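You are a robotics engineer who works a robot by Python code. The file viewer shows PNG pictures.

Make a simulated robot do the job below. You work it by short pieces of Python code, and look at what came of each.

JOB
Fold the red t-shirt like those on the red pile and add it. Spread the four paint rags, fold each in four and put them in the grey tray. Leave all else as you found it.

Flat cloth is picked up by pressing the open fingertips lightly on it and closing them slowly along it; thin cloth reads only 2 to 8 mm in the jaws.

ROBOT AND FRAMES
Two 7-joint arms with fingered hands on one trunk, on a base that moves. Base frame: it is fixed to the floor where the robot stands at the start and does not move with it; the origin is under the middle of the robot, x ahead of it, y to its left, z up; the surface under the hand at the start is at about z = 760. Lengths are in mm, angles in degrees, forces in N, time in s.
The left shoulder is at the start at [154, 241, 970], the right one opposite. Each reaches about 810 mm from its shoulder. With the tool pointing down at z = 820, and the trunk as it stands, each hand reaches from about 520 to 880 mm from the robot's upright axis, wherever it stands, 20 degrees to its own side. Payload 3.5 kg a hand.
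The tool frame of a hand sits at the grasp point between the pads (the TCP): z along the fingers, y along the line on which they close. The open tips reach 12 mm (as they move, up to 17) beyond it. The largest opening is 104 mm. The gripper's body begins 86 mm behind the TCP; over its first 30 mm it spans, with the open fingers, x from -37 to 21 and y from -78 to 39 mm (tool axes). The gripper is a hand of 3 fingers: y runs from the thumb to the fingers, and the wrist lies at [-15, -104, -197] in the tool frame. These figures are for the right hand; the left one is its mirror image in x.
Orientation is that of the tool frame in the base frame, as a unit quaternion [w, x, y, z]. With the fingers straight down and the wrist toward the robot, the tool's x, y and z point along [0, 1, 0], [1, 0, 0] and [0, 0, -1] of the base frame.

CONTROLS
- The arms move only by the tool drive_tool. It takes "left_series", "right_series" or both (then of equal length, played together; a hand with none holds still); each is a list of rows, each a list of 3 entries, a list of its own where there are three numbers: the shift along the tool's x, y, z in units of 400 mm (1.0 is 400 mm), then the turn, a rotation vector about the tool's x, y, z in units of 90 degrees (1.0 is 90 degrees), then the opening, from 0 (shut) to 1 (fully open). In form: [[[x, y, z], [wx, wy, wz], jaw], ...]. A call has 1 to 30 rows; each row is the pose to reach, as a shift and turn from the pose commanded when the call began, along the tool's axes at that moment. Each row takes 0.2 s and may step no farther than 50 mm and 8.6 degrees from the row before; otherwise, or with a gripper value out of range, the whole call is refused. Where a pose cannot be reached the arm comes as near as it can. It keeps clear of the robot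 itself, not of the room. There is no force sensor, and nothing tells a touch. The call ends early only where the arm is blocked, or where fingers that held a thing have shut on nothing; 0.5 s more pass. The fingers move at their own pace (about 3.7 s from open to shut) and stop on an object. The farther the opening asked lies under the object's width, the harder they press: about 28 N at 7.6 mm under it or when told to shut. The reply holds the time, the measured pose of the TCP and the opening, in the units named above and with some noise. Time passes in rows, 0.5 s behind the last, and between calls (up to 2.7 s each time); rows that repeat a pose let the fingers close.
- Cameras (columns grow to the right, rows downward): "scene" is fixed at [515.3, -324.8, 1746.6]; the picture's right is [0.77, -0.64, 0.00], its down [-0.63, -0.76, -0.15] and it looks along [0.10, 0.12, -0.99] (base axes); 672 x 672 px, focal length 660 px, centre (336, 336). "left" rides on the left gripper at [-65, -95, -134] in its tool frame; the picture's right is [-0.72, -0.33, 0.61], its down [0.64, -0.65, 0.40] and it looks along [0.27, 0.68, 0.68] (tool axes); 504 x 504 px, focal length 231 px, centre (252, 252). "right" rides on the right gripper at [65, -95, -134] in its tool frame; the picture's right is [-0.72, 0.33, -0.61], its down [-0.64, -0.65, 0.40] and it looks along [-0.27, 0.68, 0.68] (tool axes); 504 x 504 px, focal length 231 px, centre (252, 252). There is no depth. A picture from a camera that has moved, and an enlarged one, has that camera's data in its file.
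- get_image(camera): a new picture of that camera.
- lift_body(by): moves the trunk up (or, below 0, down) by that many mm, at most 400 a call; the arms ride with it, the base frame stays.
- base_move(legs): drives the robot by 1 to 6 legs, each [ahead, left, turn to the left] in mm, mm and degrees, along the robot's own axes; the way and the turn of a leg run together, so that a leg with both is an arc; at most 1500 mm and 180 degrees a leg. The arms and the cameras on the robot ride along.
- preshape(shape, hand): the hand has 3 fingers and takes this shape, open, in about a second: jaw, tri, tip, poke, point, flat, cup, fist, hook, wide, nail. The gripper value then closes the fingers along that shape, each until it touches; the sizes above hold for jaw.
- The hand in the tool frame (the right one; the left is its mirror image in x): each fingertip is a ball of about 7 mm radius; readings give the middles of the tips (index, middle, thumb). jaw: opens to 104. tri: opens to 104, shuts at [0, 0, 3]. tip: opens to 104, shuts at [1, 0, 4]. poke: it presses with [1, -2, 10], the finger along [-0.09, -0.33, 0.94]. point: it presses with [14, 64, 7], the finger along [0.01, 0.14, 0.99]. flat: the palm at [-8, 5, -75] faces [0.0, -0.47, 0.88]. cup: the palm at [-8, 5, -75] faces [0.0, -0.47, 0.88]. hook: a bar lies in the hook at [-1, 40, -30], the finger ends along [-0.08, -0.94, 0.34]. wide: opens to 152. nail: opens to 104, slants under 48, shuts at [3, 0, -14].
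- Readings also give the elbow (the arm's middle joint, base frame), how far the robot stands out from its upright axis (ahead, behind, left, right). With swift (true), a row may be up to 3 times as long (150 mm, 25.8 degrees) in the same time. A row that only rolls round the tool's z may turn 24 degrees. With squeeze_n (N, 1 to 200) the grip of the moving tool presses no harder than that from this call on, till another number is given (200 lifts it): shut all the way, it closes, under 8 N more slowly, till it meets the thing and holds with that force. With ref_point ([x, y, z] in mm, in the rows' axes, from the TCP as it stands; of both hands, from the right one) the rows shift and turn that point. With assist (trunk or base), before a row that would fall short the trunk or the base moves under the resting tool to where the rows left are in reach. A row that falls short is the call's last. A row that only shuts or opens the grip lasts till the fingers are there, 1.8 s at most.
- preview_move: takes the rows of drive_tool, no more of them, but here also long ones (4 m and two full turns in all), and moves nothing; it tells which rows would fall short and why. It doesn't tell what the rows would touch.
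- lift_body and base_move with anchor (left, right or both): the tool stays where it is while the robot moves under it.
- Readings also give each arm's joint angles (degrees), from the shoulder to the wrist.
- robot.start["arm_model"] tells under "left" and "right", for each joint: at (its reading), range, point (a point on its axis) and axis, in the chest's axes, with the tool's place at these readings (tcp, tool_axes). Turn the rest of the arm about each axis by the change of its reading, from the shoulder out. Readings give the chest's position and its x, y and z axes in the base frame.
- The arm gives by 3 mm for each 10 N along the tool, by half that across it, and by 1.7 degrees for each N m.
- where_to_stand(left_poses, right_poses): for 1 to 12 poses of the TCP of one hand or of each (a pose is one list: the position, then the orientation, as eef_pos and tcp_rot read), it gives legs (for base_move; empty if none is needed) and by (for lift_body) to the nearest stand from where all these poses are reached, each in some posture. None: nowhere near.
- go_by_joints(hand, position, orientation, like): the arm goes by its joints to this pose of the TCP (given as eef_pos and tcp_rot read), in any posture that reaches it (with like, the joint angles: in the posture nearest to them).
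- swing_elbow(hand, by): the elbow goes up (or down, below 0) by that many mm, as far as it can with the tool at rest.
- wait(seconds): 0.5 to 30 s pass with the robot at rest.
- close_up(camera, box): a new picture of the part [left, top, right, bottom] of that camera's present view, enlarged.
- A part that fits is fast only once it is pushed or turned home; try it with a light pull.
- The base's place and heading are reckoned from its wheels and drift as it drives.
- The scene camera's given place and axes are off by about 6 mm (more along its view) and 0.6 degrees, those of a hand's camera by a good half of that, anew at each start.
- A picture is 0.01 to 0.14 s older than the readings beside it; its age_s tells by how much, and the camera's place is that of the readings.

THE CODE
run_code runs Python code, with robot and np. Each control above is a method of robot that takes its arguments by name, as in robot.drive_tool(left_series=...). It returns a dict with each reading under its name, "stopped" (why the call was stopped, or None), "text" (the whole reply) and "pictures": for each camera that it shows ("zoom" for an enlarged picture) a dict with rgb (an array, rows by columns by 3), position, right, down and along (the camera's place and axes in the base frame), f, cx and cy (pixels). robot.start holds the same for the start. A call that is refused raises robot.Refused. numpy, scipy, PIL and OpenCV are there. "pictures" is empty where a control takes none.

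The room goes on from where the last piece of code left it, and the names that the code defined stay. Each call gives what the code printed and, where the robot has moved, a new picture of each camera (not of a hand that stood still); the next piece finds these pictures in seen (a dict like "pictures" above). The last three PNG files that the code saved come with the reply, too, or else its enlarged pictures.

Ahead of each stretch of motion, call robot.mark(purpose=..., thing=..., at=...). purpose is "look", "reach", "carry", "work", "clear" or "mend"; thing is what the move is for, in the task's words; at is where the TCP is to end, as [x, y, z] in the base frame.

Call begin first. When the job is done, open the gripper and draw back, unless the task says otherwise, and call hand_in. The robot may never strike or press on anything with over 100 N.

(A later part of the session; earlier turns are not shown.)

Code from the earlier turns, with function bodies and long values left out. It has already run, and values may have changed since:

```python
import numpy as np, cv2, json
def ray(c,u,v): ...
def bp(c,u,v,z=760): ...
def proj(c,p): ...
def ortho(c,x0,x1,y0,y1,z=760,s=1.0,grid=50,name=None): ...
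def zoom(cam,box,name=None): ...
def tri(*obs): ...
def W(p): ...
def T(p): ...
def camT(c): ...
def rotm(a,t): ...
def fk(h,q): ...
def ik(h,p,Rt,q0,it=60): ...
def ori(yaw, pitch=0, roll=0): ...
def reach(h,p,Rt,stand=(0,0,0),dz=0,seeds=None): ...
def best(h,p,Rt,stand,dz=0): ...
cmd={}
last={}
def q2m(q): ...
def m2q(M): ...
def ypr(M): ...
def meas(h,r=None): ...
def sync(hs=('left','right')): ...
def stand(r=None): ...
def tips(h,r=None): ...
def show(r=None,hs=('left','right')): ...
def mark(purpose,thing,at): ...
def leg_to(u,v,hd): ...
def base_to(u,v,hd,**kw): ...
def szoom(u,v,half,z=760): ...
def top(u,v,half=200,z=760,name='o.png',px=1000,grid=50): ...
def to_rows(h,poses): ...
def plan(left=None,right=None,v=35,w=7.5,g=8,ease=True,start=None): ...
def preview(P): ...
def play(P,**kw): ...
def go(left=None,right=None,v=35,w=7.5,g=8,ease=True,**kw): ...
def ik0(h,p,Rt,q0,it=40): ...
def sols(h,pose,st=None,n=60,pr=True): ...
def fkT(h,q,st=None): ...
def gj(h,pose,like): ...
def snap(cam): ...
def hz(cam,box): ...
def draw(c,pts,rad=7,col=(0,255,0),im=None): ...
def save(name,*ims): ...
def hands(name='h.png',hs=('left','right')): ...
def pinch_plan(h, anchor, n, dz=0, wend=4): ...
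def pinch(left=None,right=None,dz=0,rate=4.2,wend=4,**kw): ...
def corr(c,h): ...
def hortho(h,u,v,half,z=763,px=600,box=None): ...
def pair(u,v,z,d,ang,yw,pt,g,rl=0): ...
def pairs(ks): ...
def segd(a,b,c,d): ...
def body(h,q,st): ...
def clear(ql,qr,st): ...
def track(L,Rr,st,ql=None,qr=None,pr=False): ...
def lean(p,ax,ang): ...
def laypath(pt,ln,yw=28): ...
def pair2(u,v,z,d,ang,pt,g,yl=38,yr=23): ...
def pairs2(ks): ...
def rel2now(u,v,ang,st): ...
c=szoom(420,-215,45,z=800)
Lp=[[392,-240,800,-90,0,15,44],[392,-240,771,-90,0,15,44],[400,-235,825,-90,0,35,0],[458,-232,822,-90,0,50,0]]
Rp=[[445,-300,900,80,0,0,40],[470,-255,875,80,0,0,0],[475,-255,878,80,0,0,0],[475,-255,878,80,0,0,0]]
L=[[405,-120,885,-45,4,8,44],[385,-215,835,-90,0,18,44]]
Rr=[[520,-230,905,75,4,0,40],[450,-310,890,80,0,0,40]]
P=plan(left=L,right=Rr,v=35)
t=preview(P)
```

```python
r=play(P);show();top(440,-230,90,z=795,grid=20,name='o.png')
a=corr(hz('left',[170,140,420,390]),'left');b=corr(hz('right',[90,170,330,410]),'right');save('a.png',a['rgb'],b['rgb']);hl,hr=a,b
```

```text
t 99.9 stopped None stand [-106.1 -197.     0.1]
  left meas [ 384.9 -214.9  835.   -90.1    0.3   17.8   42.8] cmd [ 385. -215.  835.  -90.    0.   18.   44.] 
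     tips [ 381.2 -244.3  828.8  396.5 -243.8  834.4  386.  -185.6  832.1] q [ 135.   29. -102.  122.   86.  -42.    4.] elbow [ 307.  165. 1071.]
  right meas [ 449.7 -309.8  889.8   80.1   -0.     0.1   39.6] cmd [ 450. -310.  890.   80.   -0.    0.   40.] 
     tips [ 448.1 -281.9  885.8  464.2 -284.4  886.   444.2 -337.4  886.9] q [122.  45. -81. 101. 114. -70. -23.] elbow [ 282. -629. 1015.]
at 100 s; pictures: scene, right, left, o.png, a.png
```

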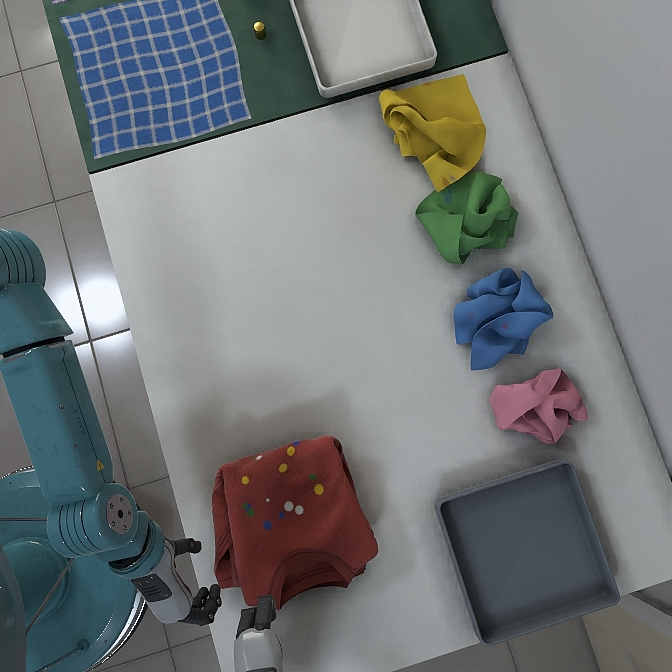

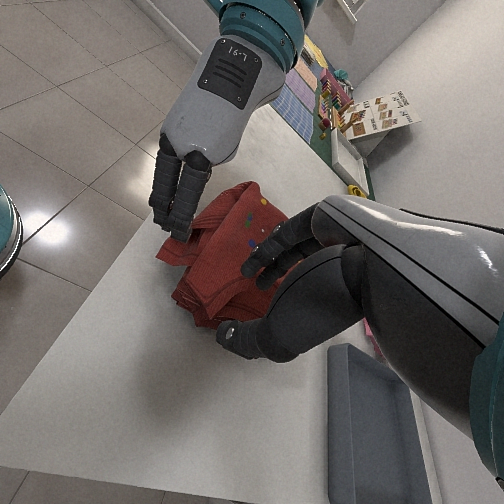

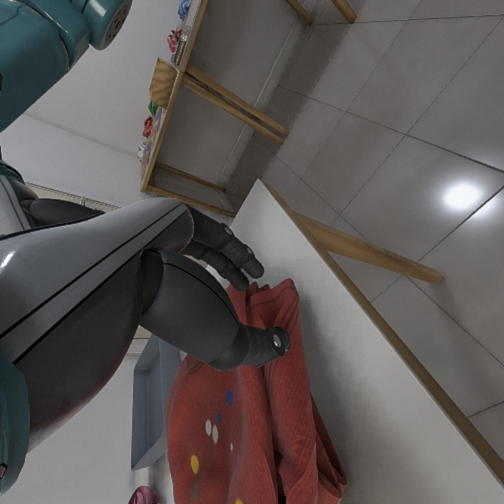

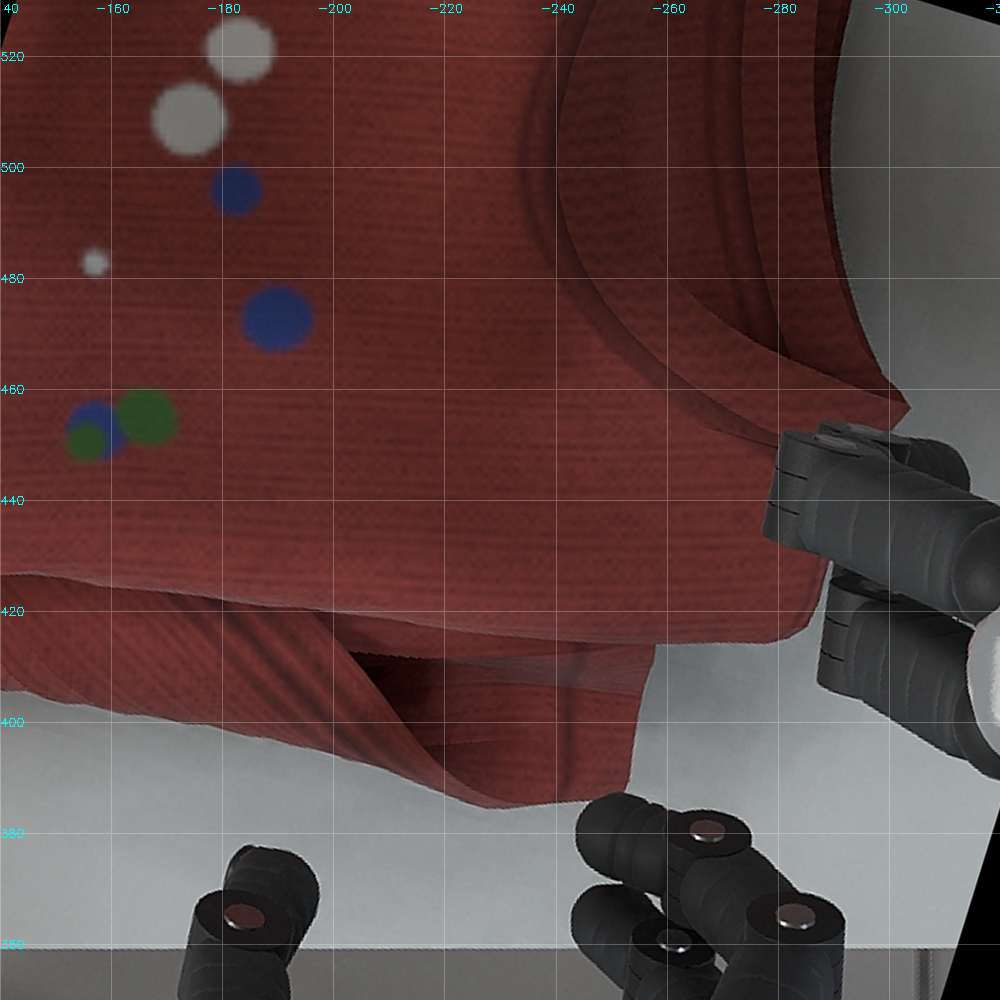

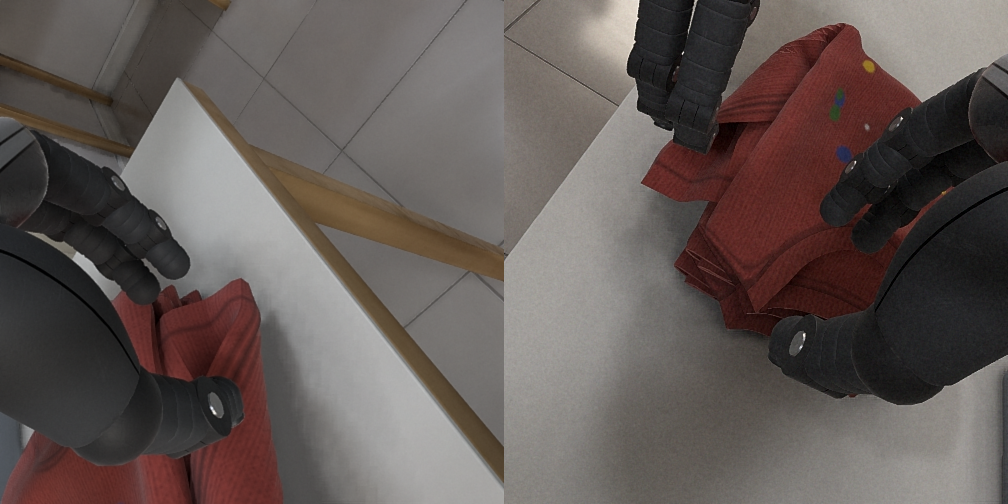

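```python
print('flap corner',tri((hl,243,278),(hr,137,183)))
a=corr(hz('left',[215,255,325,365]),'left');b=corr(hz('right',[145,215,255,325]),'right');c=szoom(425,-255,45,z=800)
def tick(im,st=50):
    im=np.ascontiguousarray(im).copy()
    for k in range(0,im.shape[0],st):
        cv2.line(im,(k,0),(k,8),(255,255,0),1);cv2.line(im,(0,k),(8,k),(255,255,0),1)
        cv2.putText(im,str(k),(k+2,18),0,0.35,(255,255,0),1);cv2.putText(im,str(k),(10,k+4),0,0.35,(255,255,0),1)
    return im
def gam(im,g=0.7): return (255*(im/255.)**g).astype(np.uint8)
save('a.png',gam(a['rgb']));save('b.png',gam(b['rgb']));save('c.png',gam(c['rgb']))
```

```text
flap corner (array([ 388.4, -252.9,  777.4]), [0.4, 0.4])
at 100 s; pictures: a.png, b.png, c.png
```

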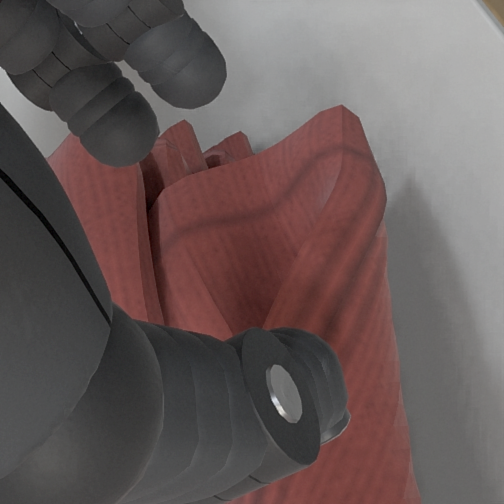

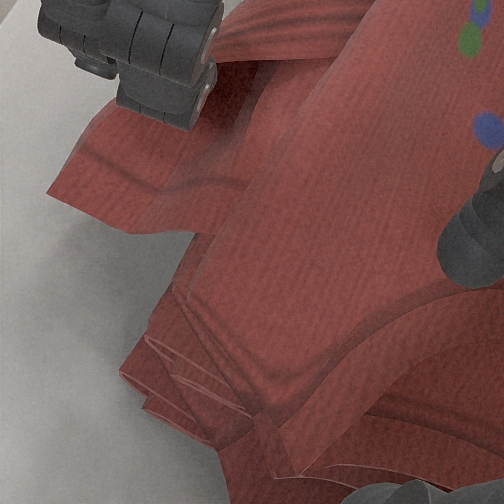

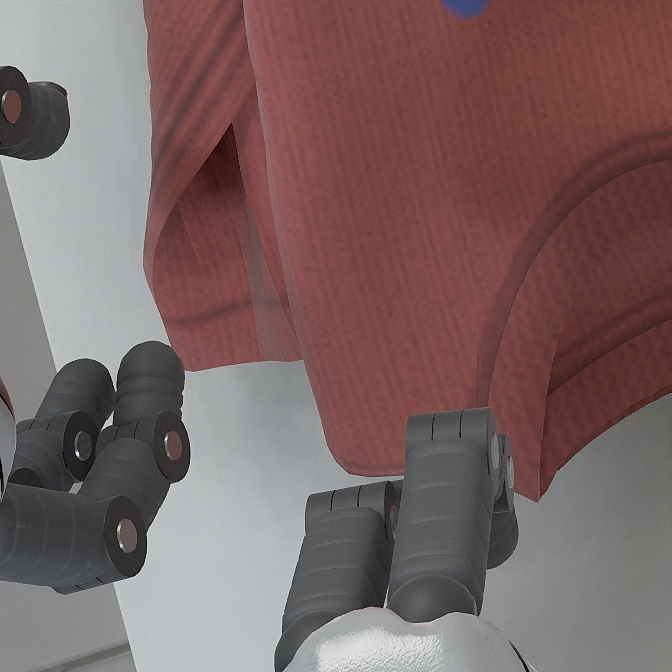

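```python
fc=tri((a,343,105),(b,47,193));print(fc);ps=bp(c,186,371,fc[0][2]);print(ps);off=fc[0]-ps
c2=dict(c);c2['position']=c['position']+off;print(off)
print('shoulder',tri((c2,345,472),(b,182,288)))
print('collar tip',tri((c2,538,501),(b,299,475)))
print('neck/shoulder seam',tri((c2,490,425),(b,275,385)))
print('blue dot',tri((c2,465,-8),(b,490,130)))
print('hem at knee',tri((c2,262,361),(b,133,233)))
print('hem at edge',tri((c2,303,360),(b,210,233)),tri((a,165,190),(b,210,233)))
print('hemline knee',tri((c2,258,316),(b,160,190),(a,265,210)))
print('hemline outer',tri((c2,172,318),(b,82,146),(a,350,152)))
```

```text
(array([ 388.5, -253.1,  777.9]), [0.2, 0.2])
[ 384.  -255.3  777.9]
[4.5 2.3 0. ]
shoulder (array([ 422.6, -278. ,  812.4]), [2.1, 2.1])
collar tip (array([ 463.9, -300. ,  805.8]), [1.1, 1.1])
neck/shoulder seam (array([ 455.3, -281. ,  798.6]), [1.1, 1.1])
blue dot (array([ 481.3, -186.6,  818.7]), [1.0, 1.0])
hem at knee (array([ 409. , -255.3,  786.6]), [1.3, 1.3])
hem at edge (array([ 421.9, -255.2,  804.4]), [1.6, 1.6]) (array([ 423.4, -255.7,  803.7]), [0.0, 0.0])
hemline knee (array([ 411. , -243.2,  789.6]), [1.4, 0.3, 1.5])
hemline outer (array([ 389.6, -239.7,  783.1]), [0.2, 0.2, 0.2])
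at 100 s; pictures: none, as the robot has not moved
```

```python
mark('mend','red t-shirt',[435,-272,817])
P=plan(right=[[436,-276,845,62,12,0,36],[435,-272,818,60,13,0,36]],v=14);t=preview(P);print(t)
print(track([list(cmd['left'])],[[435,-272,818,60,13,0,36]],stand()))
```

```text
every row is in reach
right fingertips at the last pose, as now bent (base frame): [[314.0, -398.0, 820.0], [325.0, -411.0, 820.0], [275.0, -435.0, 809.0]]
(0, 21, 27)
at 100 s; pictures: scene
```

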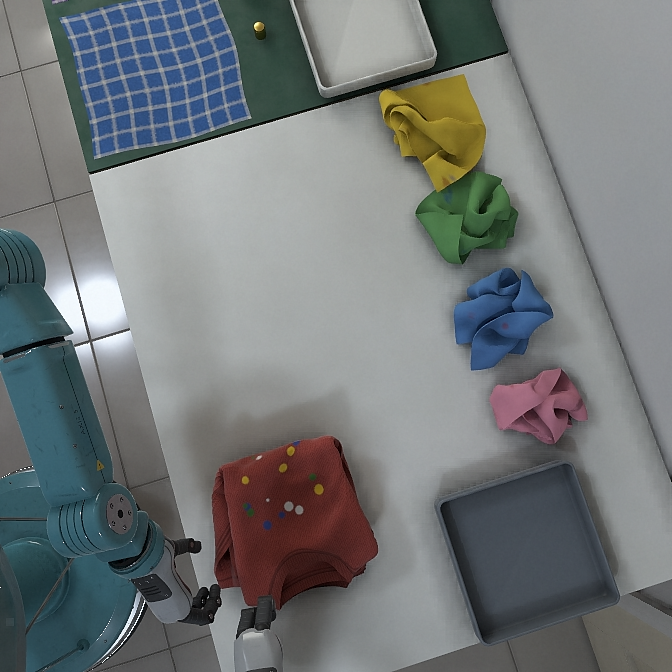

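```python
mark('mend','red t-shirt',[385,-215,835])
r=robot.preshape(shape='point',hand='left');last['r']=r;print(r['left_fingertips'],r['left_grip_width'],r['left_shape']);show(hs=('left',))
save('a.png',zoom('right',[100,20,330,250])['rgb'])
```

```text
[[-13.9, 65.6, -1.1], [10.0, -6.9, -54.8], [-18.2, 33.7, -27.5]] 0.0 point
t 101.5 stopped None stand [-106.1 -197.     0.1]
  left meas [ 384.6 -214.9  835.3  -90.     0.2   17.8    0. ] cmd [ 385. -215.  835.  -90.    0.   18.   44.] 
     tips [ 371.1 -280.5  832.3  377.4 -207.8  890.5  358.9 -248.6  856.1] q [ 135.   29. -102.  122.   86.  -42.    4.] elbow [ 307.  165. 1071.]
at 102 s; pictures: scene, left, a.png
```

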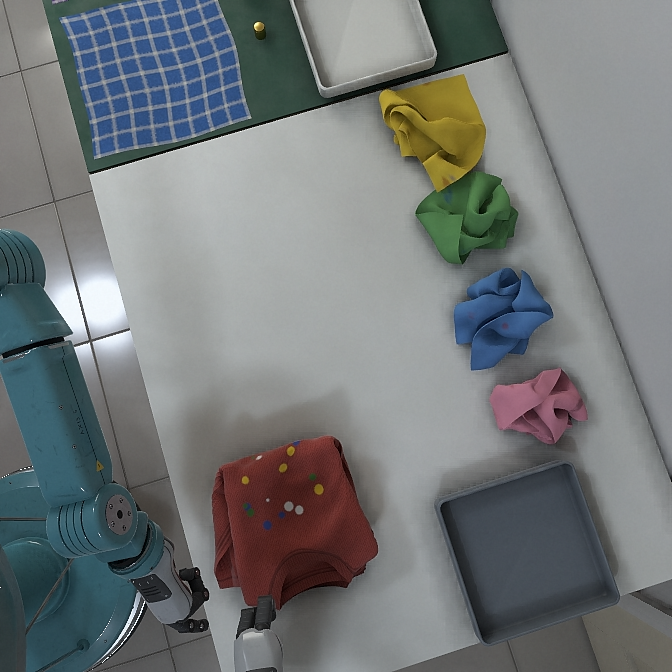

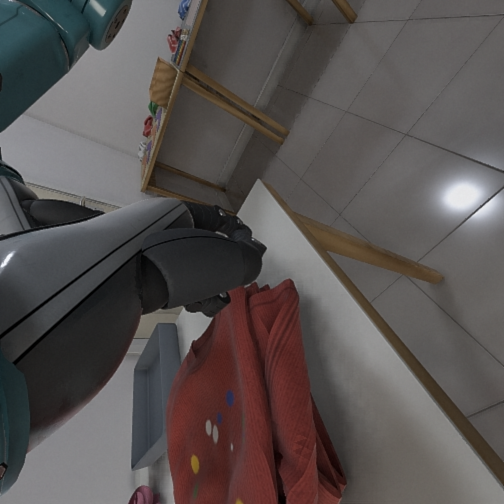

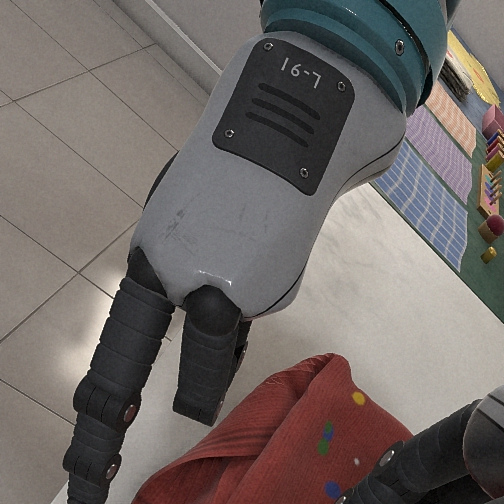

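```python
cmd['left'][6]=104
def tipPose(tip,yaw,pt,rl,t=(-14,65.6,-1),g=104): return list(np.array(tip,float)-ori(yaw,pt,rl)@np.array(t))+[yaw,pt,rl,g]
L=[tipPose([364,-255,815],-80,0,35),tipPose([366,-241,785],-72,0,52)]
Rr=[[437,-278,850,64,11,0,36],[435,-272,818,60,13,0,36]]
P=plan(left=L,right=Rr,v=16,w=6);t=preview(P);print(t,track(L,Rr,stand()))
if 'short' not in t:
    mark('mend','red t-shirt',Rr[-1]);r=play(P);show()
    save('a.png',gam(zoom('left',[200,170,400,370])['rgb']),gam(zoom('right',[160,210,320,370])['rgb']))
```

```text
left hand would fall short: row 6, 7, 8 (row 6: joint 4 at its end (1 is at the shoulder); short by 10.0 mm and 6.0 degrees; the last pose is in reach with the trunk moved by 50.0 mm; with assist the robot looks for a place from which the rows are in reach)
left fingertips at the last pose, as now bent (base frame): [[245.0, -363.0, 785.0], [223.0, -289.0, 837.0], [224.0, -329.0, 798.0]]
right fingertips at the last pose, as now bent (base frame): [[314.0, -398.0, 820.0], [325.0, -411.0, 820.0], [275.0, -435.0, 809.0]] (39, 2, 53)
at 102 s; pictures: scene
```

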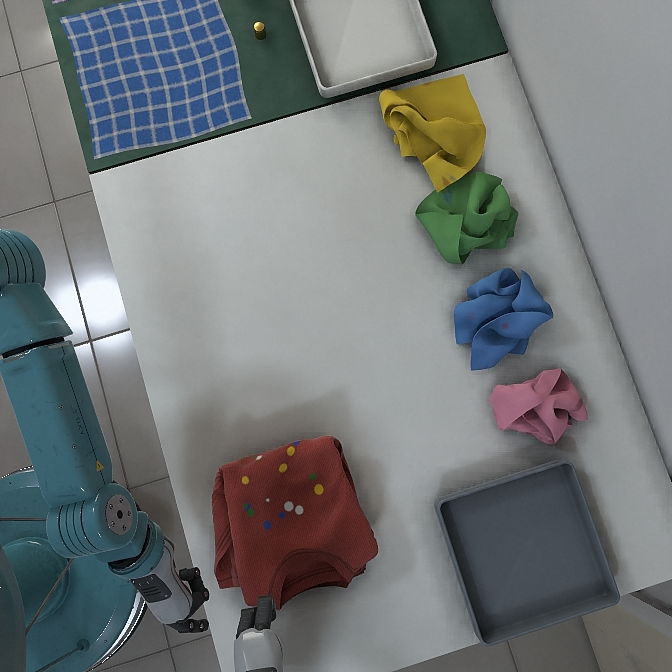

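```python
for yw,ln in((-85,45),(-90,45),(-90,40),(-95,40),(-90,35)):
    L=[tipPose([366,-258,812],(yw-90)/2,0,(18+ln)/2),tipPose([370,-242,780],yw,0,ln)]
    P=plan(left=L,right=Rr,v=16,w=6);t=preview(P);print(yw,ln,t[:150])
    if 'short' not in t: break
if 'short' not in t:
    mark('mend','red t-shirt',Rr[-1]);r=play(P);show()
    save('a.png',gam(zoom('left',[200,170,400,370])['rgb']),gam(zoom('right',[160,210,320,370])['rgb']))
```

```text
-85 45 left hand would fall short: row 7 (row 7: joint 4 at its end (1 is at the shoulder); short by 8.0 mm and 3.0 degrees; the last pose is in reach with t
-90 45 every row is in reach
left fingertips at the last pose, as now bent (base frame): [[248.0, -366.0, 780.0], [256.0, -291.0, 835.0], [241.0, -328.0, 796
t 103.4 stopped None stand [-106.1 -197.     0.1]
  left meas [ 380.8 -176.7  789.7  -89.9   -0.    45.1   95.9] cmd [ 380.6 -176.4  789.2  -90.     0.    45.   104. ] 
     tips [ 372.2 -239.6  780.8  346.6 -169.6  838.3  349.  -207.7  796.6] q [ 124.   34. -109.  144.   27.  -58.   28.] elbow [ 309.  191. 1014.]
  right meas [ 434.7 -271.7  817.6   60.2   13.1    0.2   36.6] cmd [ 435. -272.  818.   60.   13.    0.   36.] 
     tips [ 442.8 -246.5  819.   457.  -255.7  818.7  422.3 -292.6  807.9] q [115.  52. -90. 123.  81. -42.  16.] elbow [ 256. -659.  980.]
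at 103 s; pictures: scene, right, left, a.png
```

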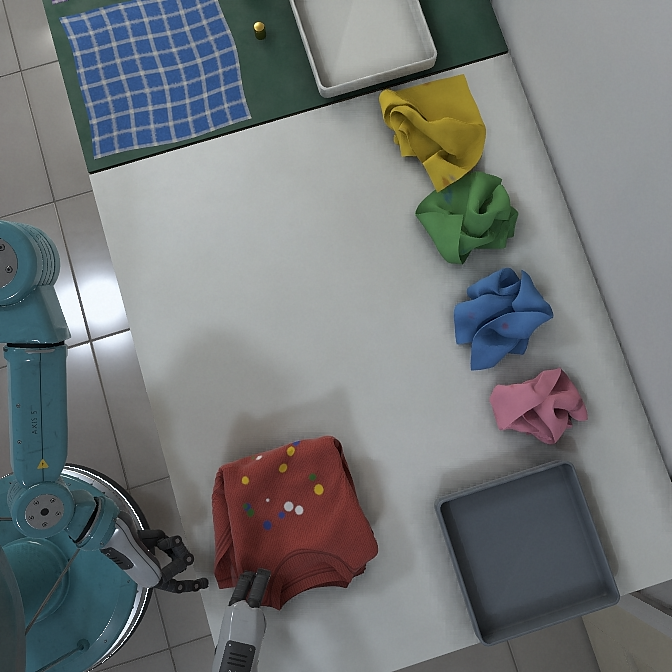

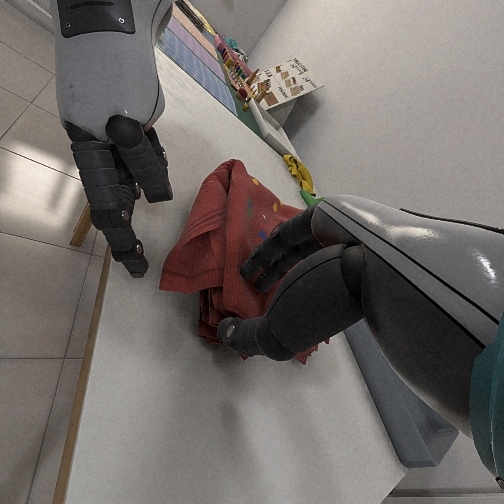

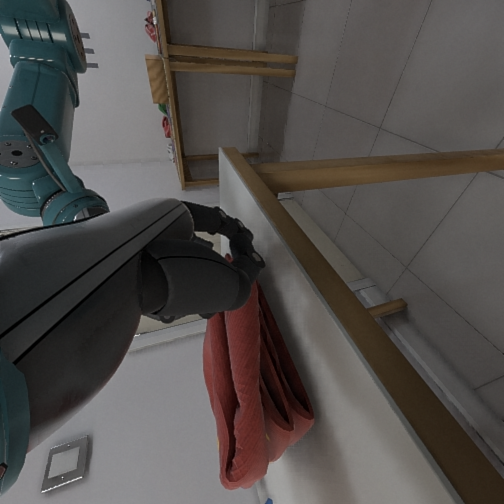

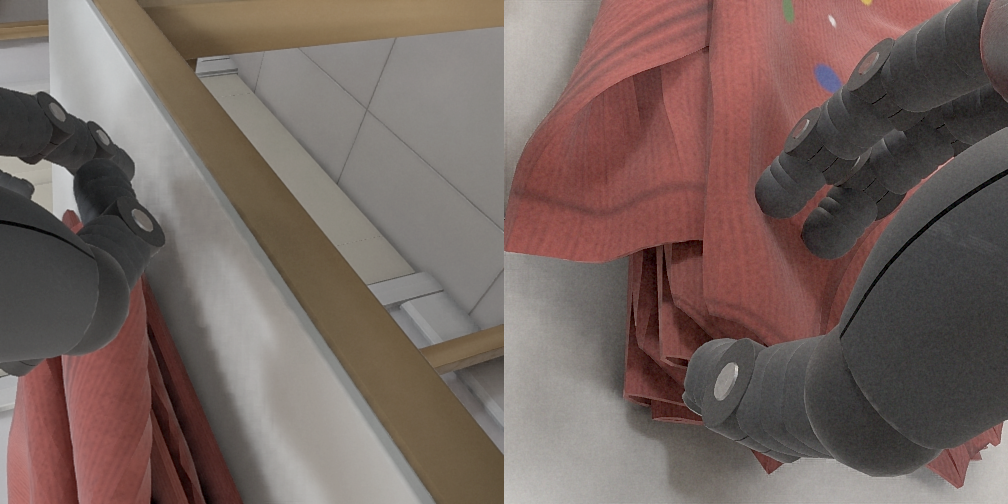

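```python
r=pinch(right=1,dz=-3,squeeze_n=10);show(hs=('right',))
a=gam(zoom('right',[160,210,320,370])['rgb'])
c0=cmd['right'].copy()
if r['right_grip_width']>1.5:
    r=go(right=[[c0[0]+3,c0[1]+2,c0[2]+25,60,13,0,0],[c0[0]+16,c0[1]+7,c0[2]+55,62,10,0,0]],v=10);show(hs=('right',))
save('a.png',a,gam(zoom('right',[140,190,340,390])['rgb']));top(440,-230,90,z=805,grid=20,name='o.png')
```

```text
t 106.1 stopped None stand [-106.1 -197.     0.1]
  right meas [ 442.5 -258.4  818.3   60.3   13.1    0.2    9.7] cmd [ 442.8 -258.5  818.6   60.    13.     0.     0. ] 
     tips [ 440.9 -250.8  817.9  457.2 -255.8  818.   440.2 -260.5  817.5] q [114.  49. -90. 121.  80. -42.  17.] elbow [ 268. -648.  980.]
STOPPED stopped in row 6 (right hand): the held thing left the tool; the commanded pose is now the measured one
t 107.5 stopped stopped in row 6 (right hand): the held thing left the tool; the commanded pose is now the measured one stand [-106.1 -197.     0.1]
  right meas [ 453.4 -253.2  863.1   60.9   11.8   -0.     0. ] cmd [ 453.4 -253.2  863.1   60.9   11.8   -0.     0. ] 
     tips [ 451.6 -245.8  859.7  465.6 -254.   860.7  451.8 -256.4  859.3] q [120.  46. -87. 116.  89. -47.  13.] elbow [ 277. -635. 1005.]
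at 108 s; pictures: scene, right, a.png, o.png
```

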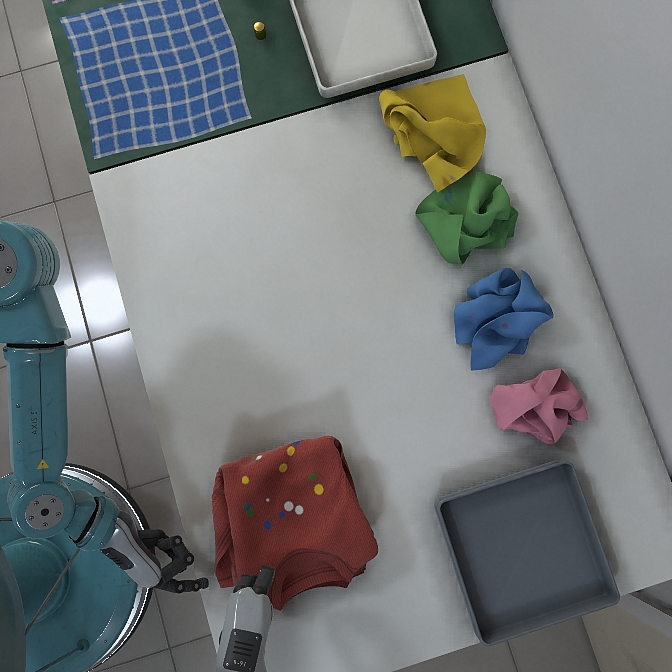

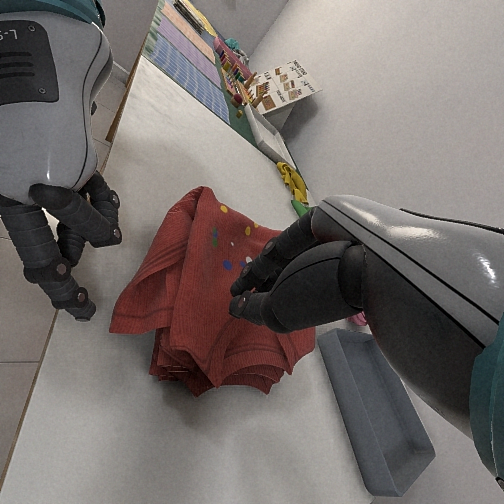

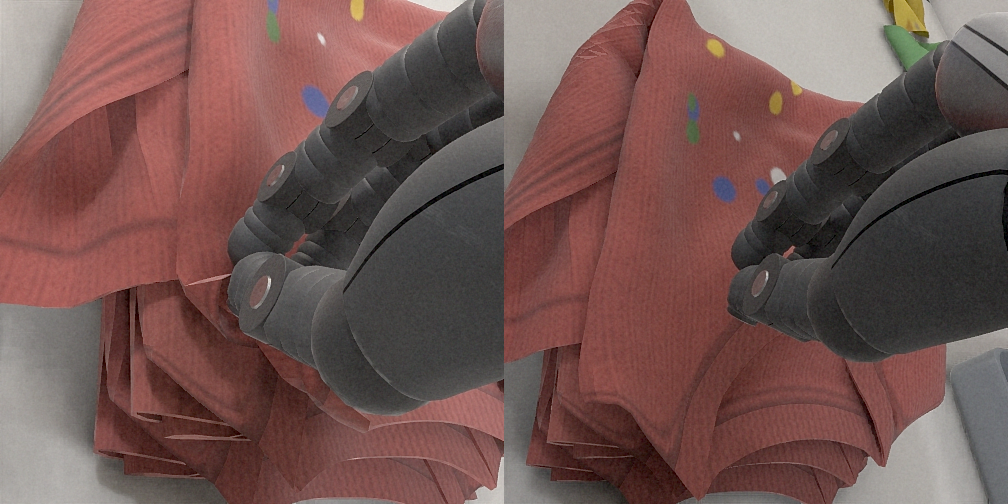

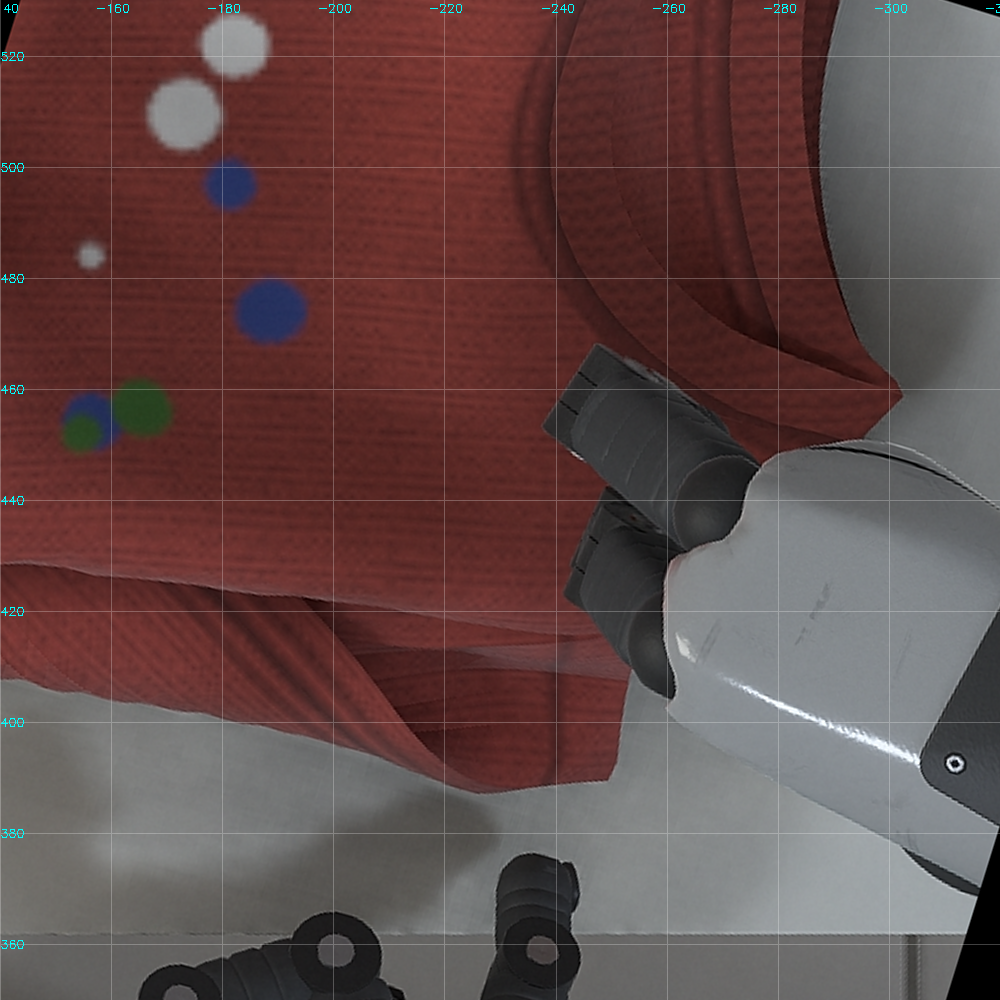

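```python
b0=b
b1=corr(hz('right',[135,305,235,405]),'right');save('a.png',tick(gam(b1['rgb'])),tick(gam(b0['rgb'])))
```

```text
at 108 s; pictures: a.png
```

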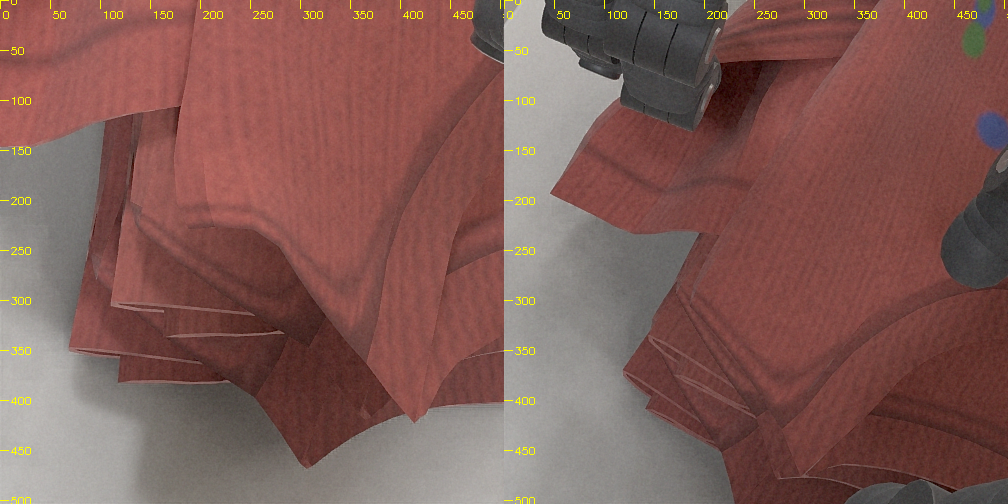

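```python
print('pile shoulder',tri((b1,133,212),(b0,175,287)),'pile hem',tri((b1,112,303),(b0,146,337)),'lower hem',tri((b1,69,349),(b0,120,373)),'my collar',tri((b1,415,421),(b0,299,475)))
for z in(800,805,810,815): print(z,[bp(b1,*p,z)[:2] for p in[(178,200),(190,227),(245,228),(300,280),(368,360)]])
save('a.png',gam(szoom(435,-265,35,z=805)['rgb']),gam(zoom('left',[200,240,290,330])['rgb']))
```

```text
pile shoulder (array([ 423.1, -268.2,  794.3]), [0.6, 0.6]) pile hem (array([ 423.4, -279.7,  787.6]), [0.5, 0.5]) lower hem (array([ 426.1, -281.4,  766.4]), [0.5, 0.5]) my collar (array([ 463.3, -302.2,  807.9]), [0.7, 0.7])
800 [array([ 427.1, -268.4]), array([ 429.2, -272.4]), array([ 438.5, -272.4]), array([ 448.2, -280.2]), array([ 460.1, -292.4])]
805 [array([ 424.6, -270.1]), array([ 426.6, -274. ]), array([ 435.7, -273.9]), array([ 445.1, -281.5]), array([ 456.7, -293.3])]
810 [array([ 422.1, -271.7]), array([ 424. , -275.5]), array([ 432.8, -275.4]), array([ 441.9, -282.8]), array([ 453.2, -294.3])]
815 [array([ 419.6, -273.4]), array([ 421.4, -277. ]), array([ 430., -277.]), array([ 438.8, -284.1]), array([ 449.8, -295.3])]
at 108 s; pictures: a.png
```

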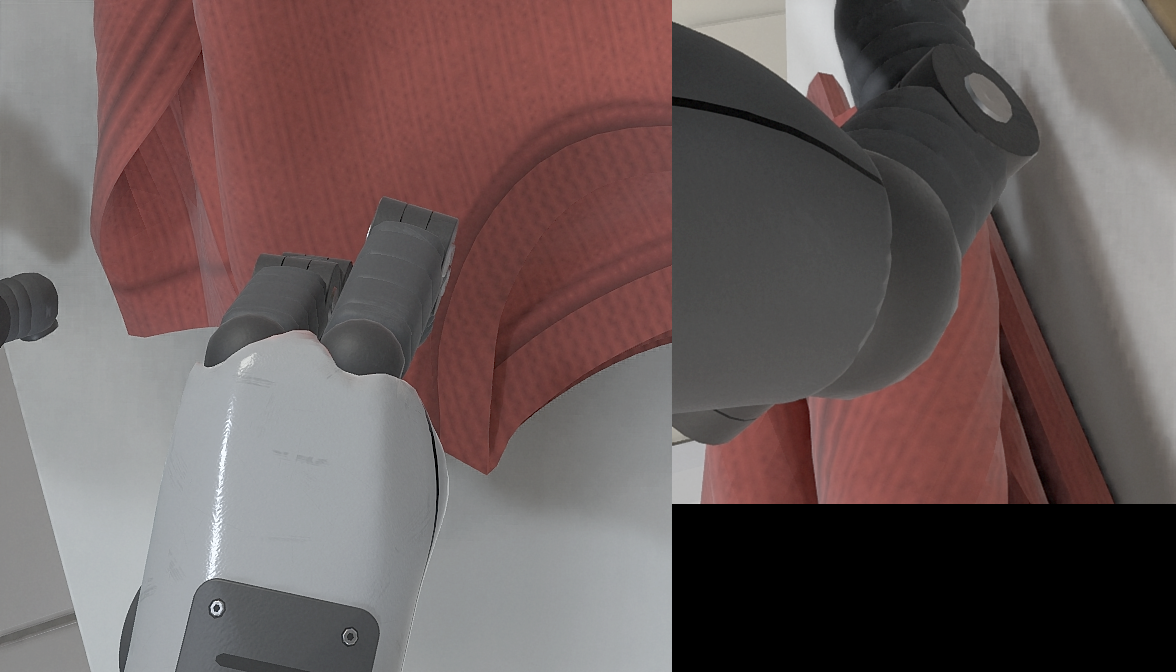

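```python
mark('mend','red t-shirt',[434,-272,807])
Rr=[[440,-268,850,74,20,0,36],[434,-273,828,84,25,0,40],[434,-272.5,807,85,25,0,40]]
P=plan(right=Rr,v=12,g=5.5);t=preview(P);print(t)
if 'short' not in t:
    r=play(P);show(hs=('right',));a=gam(zoom('right',[160,210,320,370])['rgb'])
    r=pinch(right=1,dz=0,squeeze_n=10);show(hs=('right',));print(r['right_fingertips'])
    save('a.png',a,gam(zoom('right',[160,210,320,370])['rgb']))
```

```text
every row is in reach
right fingertips at the last pose, as now bent (base frame): [[293.0, -411.0, 805.0], [308.0, -419.0, 806.0], [294.0, -422.0, 802.0]]
t 110.3 stopped None stand [-106.1 -197.     0.1]
  right meas [ 434.  -272.4  807.6   84.7   25.2    0.1   39.1] cmd [ 434.  -272.5  807.    85.    25.     0.    40. ] 
     tips [ 430.7 -245.8  814.9  447.2 -247.8  815.7  432.2 -296.4  793.5] q [ 98.  53. -77. 109. 123. -43. -47.] elbow [ 249. -662.  925.]
t 113.4 stopped None stand [-106.1 -197.     0.1]
  right meas [ 435.4 -256.3  814.5   84.6   25.1    0.2   15.9] cmd [ 435.4 -256.2  814.6   85.    25.     0.     0. ] 
     tips [ 431.3 -245.2  816.7  447.4 -242.1  817.6  433.4 -266.4  808.2] q [ 99.  51. -77. 109. 120. -42. -43.] elbow [ 259. -653.  928.]
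[[5.2, 10.6, 2.6], [-10.6, 15.2, 3.6], [1.1, -12.0, 1.4]]
at 113 s; pictures: scene, right, a.png
```

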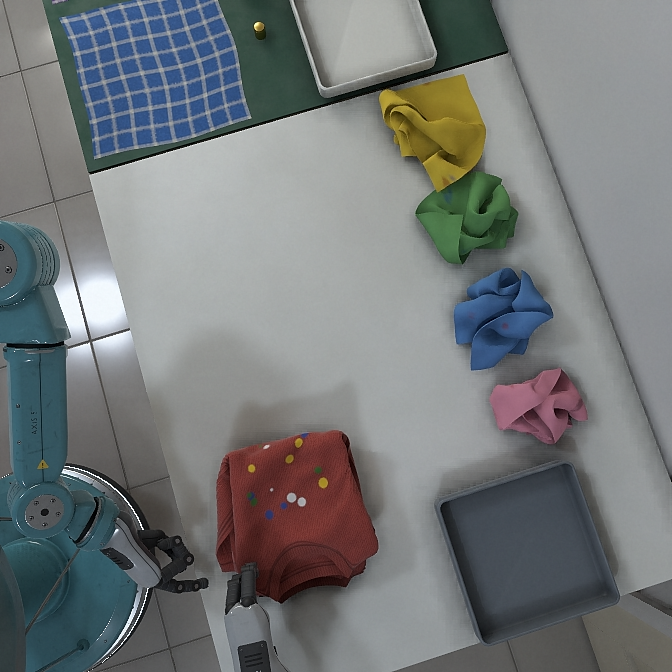

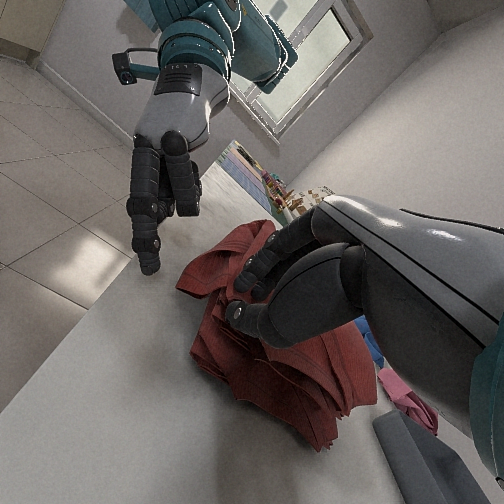

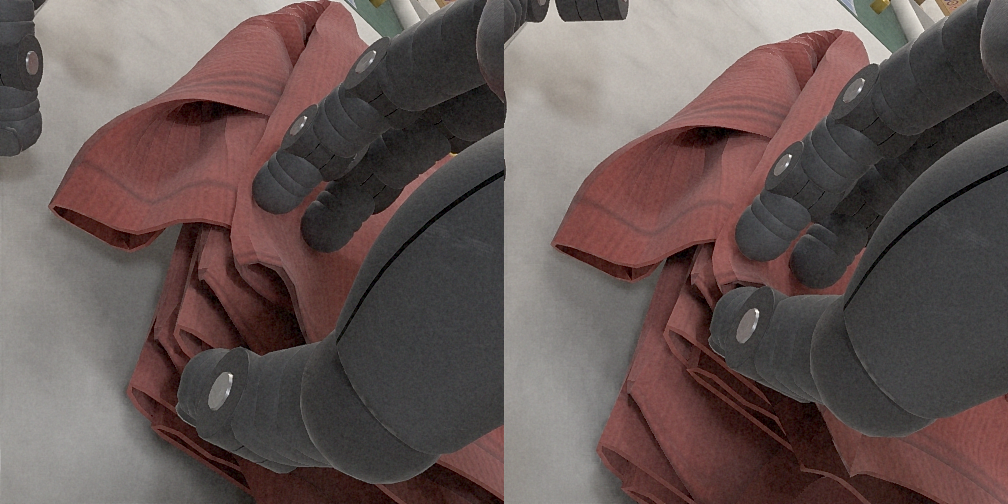

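```python
top(505,-200,140,z=815,name='o.png')
save('a.png',gam(zoom('right',[195,260,295,360])['rgb']),gam(zoom('right',[190,290,380,480])['rgb']))
save('b.png',gam(zoom('left',[190,260,330,400])['rgb']),gam(zoom('left',[150,290,360,500])['rgb']))
```

```text
at 113 s; pictures: o.png, a.png, b.png
```

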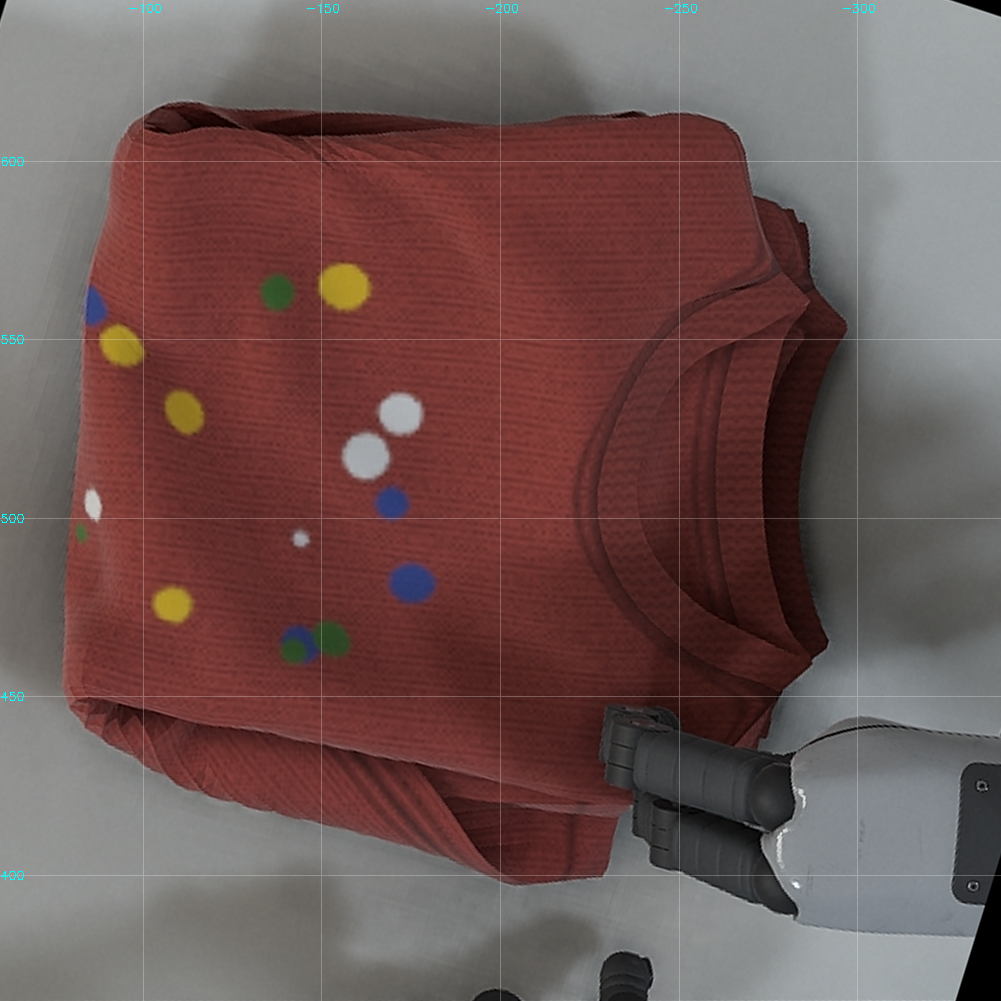

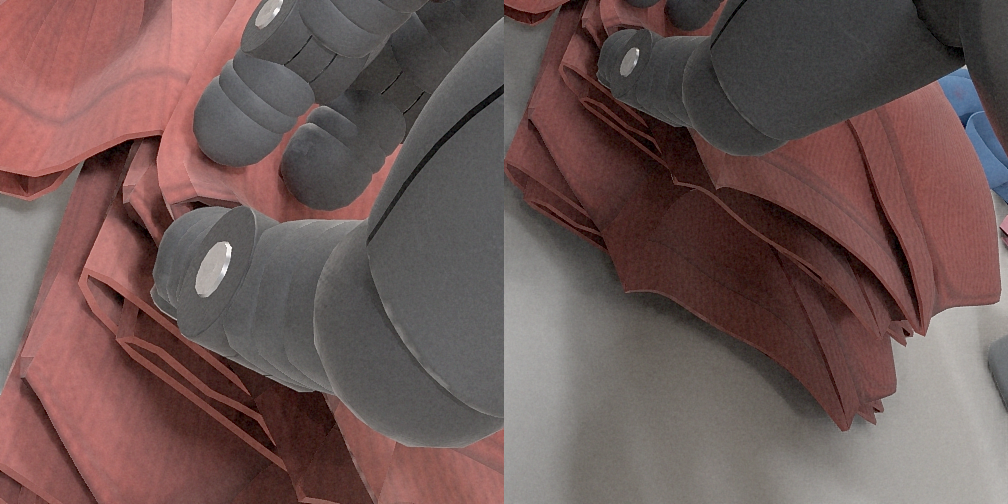

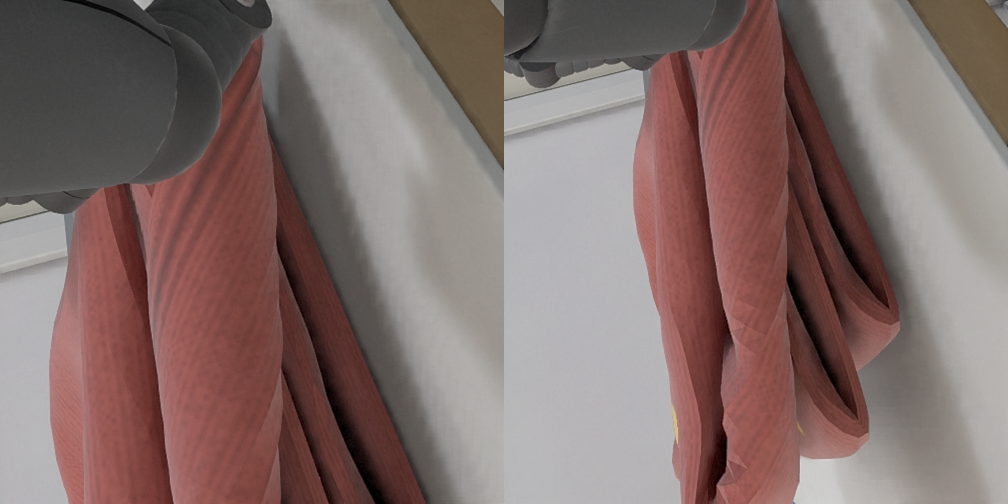

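```python
mark('mend','red t-shirt',[438,-250,850])
r=go(right=[[435,-264,816,85,25,0,30],[434,-266,838,75,20,0,36],[436,-252,850,38,10,0,38]],v=14,g=5.5);show(hs=('right',))
b2=corr(hz('right',[130,230,290,390]),'right');c2=szoom(430,-240,40,z=805)
save('a.png',tick(gam(b2['rgb'])),tick(gam(c2['rgb'])))
```

```text
t 116.7 stopped None stand [-106.2 -197.     0.1]
  right meas [ 435.9 -252.2  849.7   38.    10.    -0.    36.8] cmd [ 436. -252.  850.   38.   10.    0.   38.] 
     tips [ 451.9 -231.5  850.4  462.8 -244.4  850.4  416.1 -267.5  842.5] q [124.  43. -91. 128.  63. -60.  57.] elbow [ 285. -623. 1019.]
at 117 s; pictures: scene, right, a.png
```

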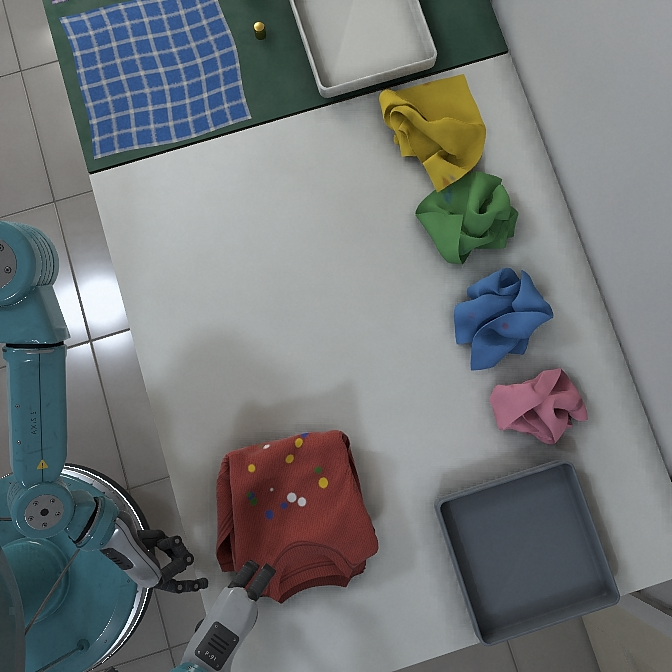

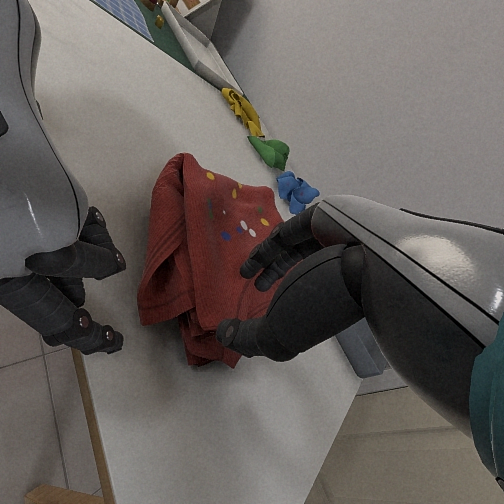

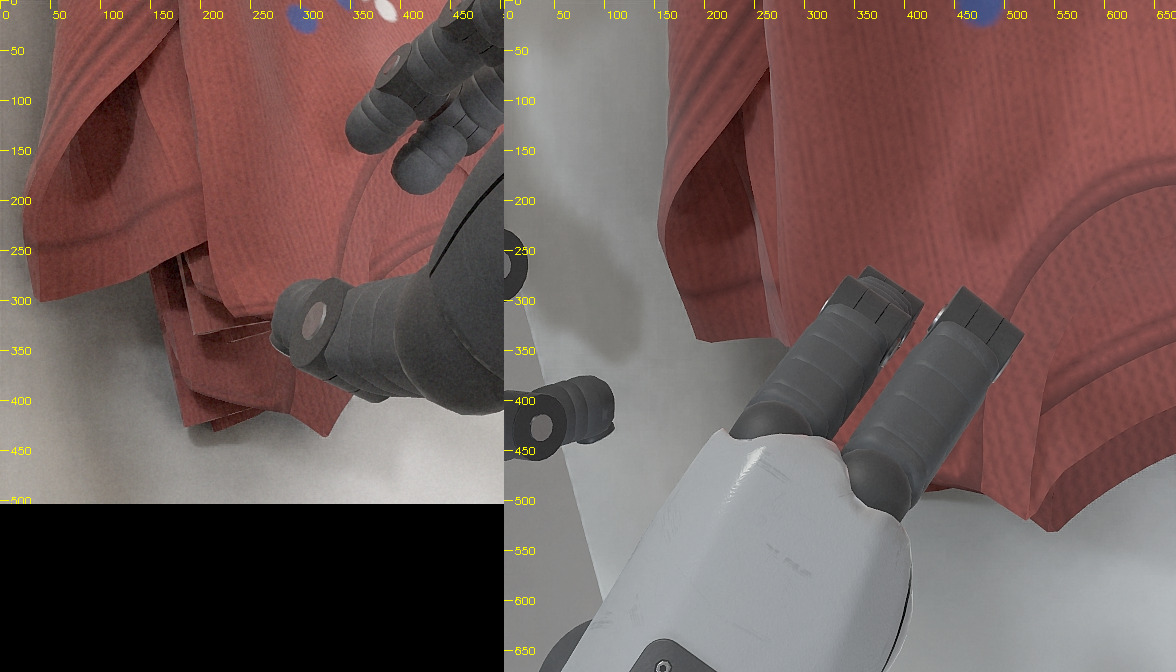

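```python
c2['position']=c2['position']+off
print('flap',tri((b2,41,302),(c2,193,340)))
for z in(806,811,816): print(z,'corner',bp(b2,226,312,z),'edge',bp(b2,208,240,z),bp(b2,190,120,z),'scene edge',bp(c2,282,335,z),bp(c2,268,120,z))
print('pile corner',bp(b2,186,283,794),bp(b2,192,334,787.6),'lower',bp(b2,184,425,766))
```

```text
flap (array([ 395.5, -232.7,  772.7]), [0.7, 0.7])
806 corner [ 422.9 -256.7  806. ] edge [ 426.  -237.6  806. ] [ 435.6 -202.4  806. ] scene edge [ 422.  -232.4  806. ] [ 432.  -185.9  806. ]
811 corner [ 419.2 -257.2  811. ] edge [ 422.2 -238.7  811. ] [ 431.5 -204.6  811. ] scene edge [ 423.  -231.7  811. ] [ 432.9 -185.4  811. ]
816 corner [ 415.5 -257.7  816. ] edge [ 418.4 -239.8  816. ] [ 427.4 -206.8  816. ] scene edge [ 424. -231.  816.] [ 433.8 -185.   816. ]
pile corner [ 423.4 -244.4  794. ] [ 423.9 -256.9  787.6] lower [ 425.8 -277.1  766. ]
at 117 s; pictures: none, as the robot has not moved
```

```python
def scoop_pose(F,zt,yaw,w,pmax=22):
    d=max(w,4)+15;pt=min(np.degrees(np.arcsin(np.clip((F[2]-zt+0.8)/d,-1,1))),pmax)
    return np.r_[np.array(F,float)-ori(yaw,pt,0)@[0,d/2,4],yaw,pt,0,w]
def scoop_rows(F,zt,yaw,w,rate=4.2,n=None,pmax=22):
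    n=n or int(w//rate);A=[scoop_pose(F,zt,yaw,w*(1-i/n),pmax) for i in range(1,n+1)];return np.array(A+[A[-1]])
F=[463,-241,814.5];p0=scoop_pose(F,809.3,15,40);print(p0)
up=p0.copy();up[2]+=18
P=plan(right=[up,p0],v=10,w=6);t=preview(P);print(t,track([list(cmd['left'])],[p0],stand()))
if 'short' not in t:
    mark('mend','red t-shirt',p0);r=play(P);show(hs=('right',));a=gam(zoom('right',[160,210,320,370])['rgb']);save('a.png',a)
```

```text
[ 436.2 -248.2  815.5   15.     6.3    0.    40. ]
every row is in reach
right fingertips at the last pose, as now bent (base frame): [[332.0, -395.0, 814.0], [331.0, -412.0, 814.0], [281.0, -394.0, 810.0]] (12, 2, 27)
t 118.5 stopped None stand [-106.1 -197.     0.1]
  right meas [ 436.1 -247.9  816.1   15.     6.3    0.1   39.1] cmd [ 436.2 -248.2  815.5   15.     6.3    0.    40. ] 
     tips [ 461.2 -235.3  814.8  463.8 -251.3  815.1  409.6 -254.7  809.4] q [123.  32. -94. 128.  55. -80.  86.] elbow [ 316. -574. 1018.]
at 119 s; pictures: scene, right, a.png
```

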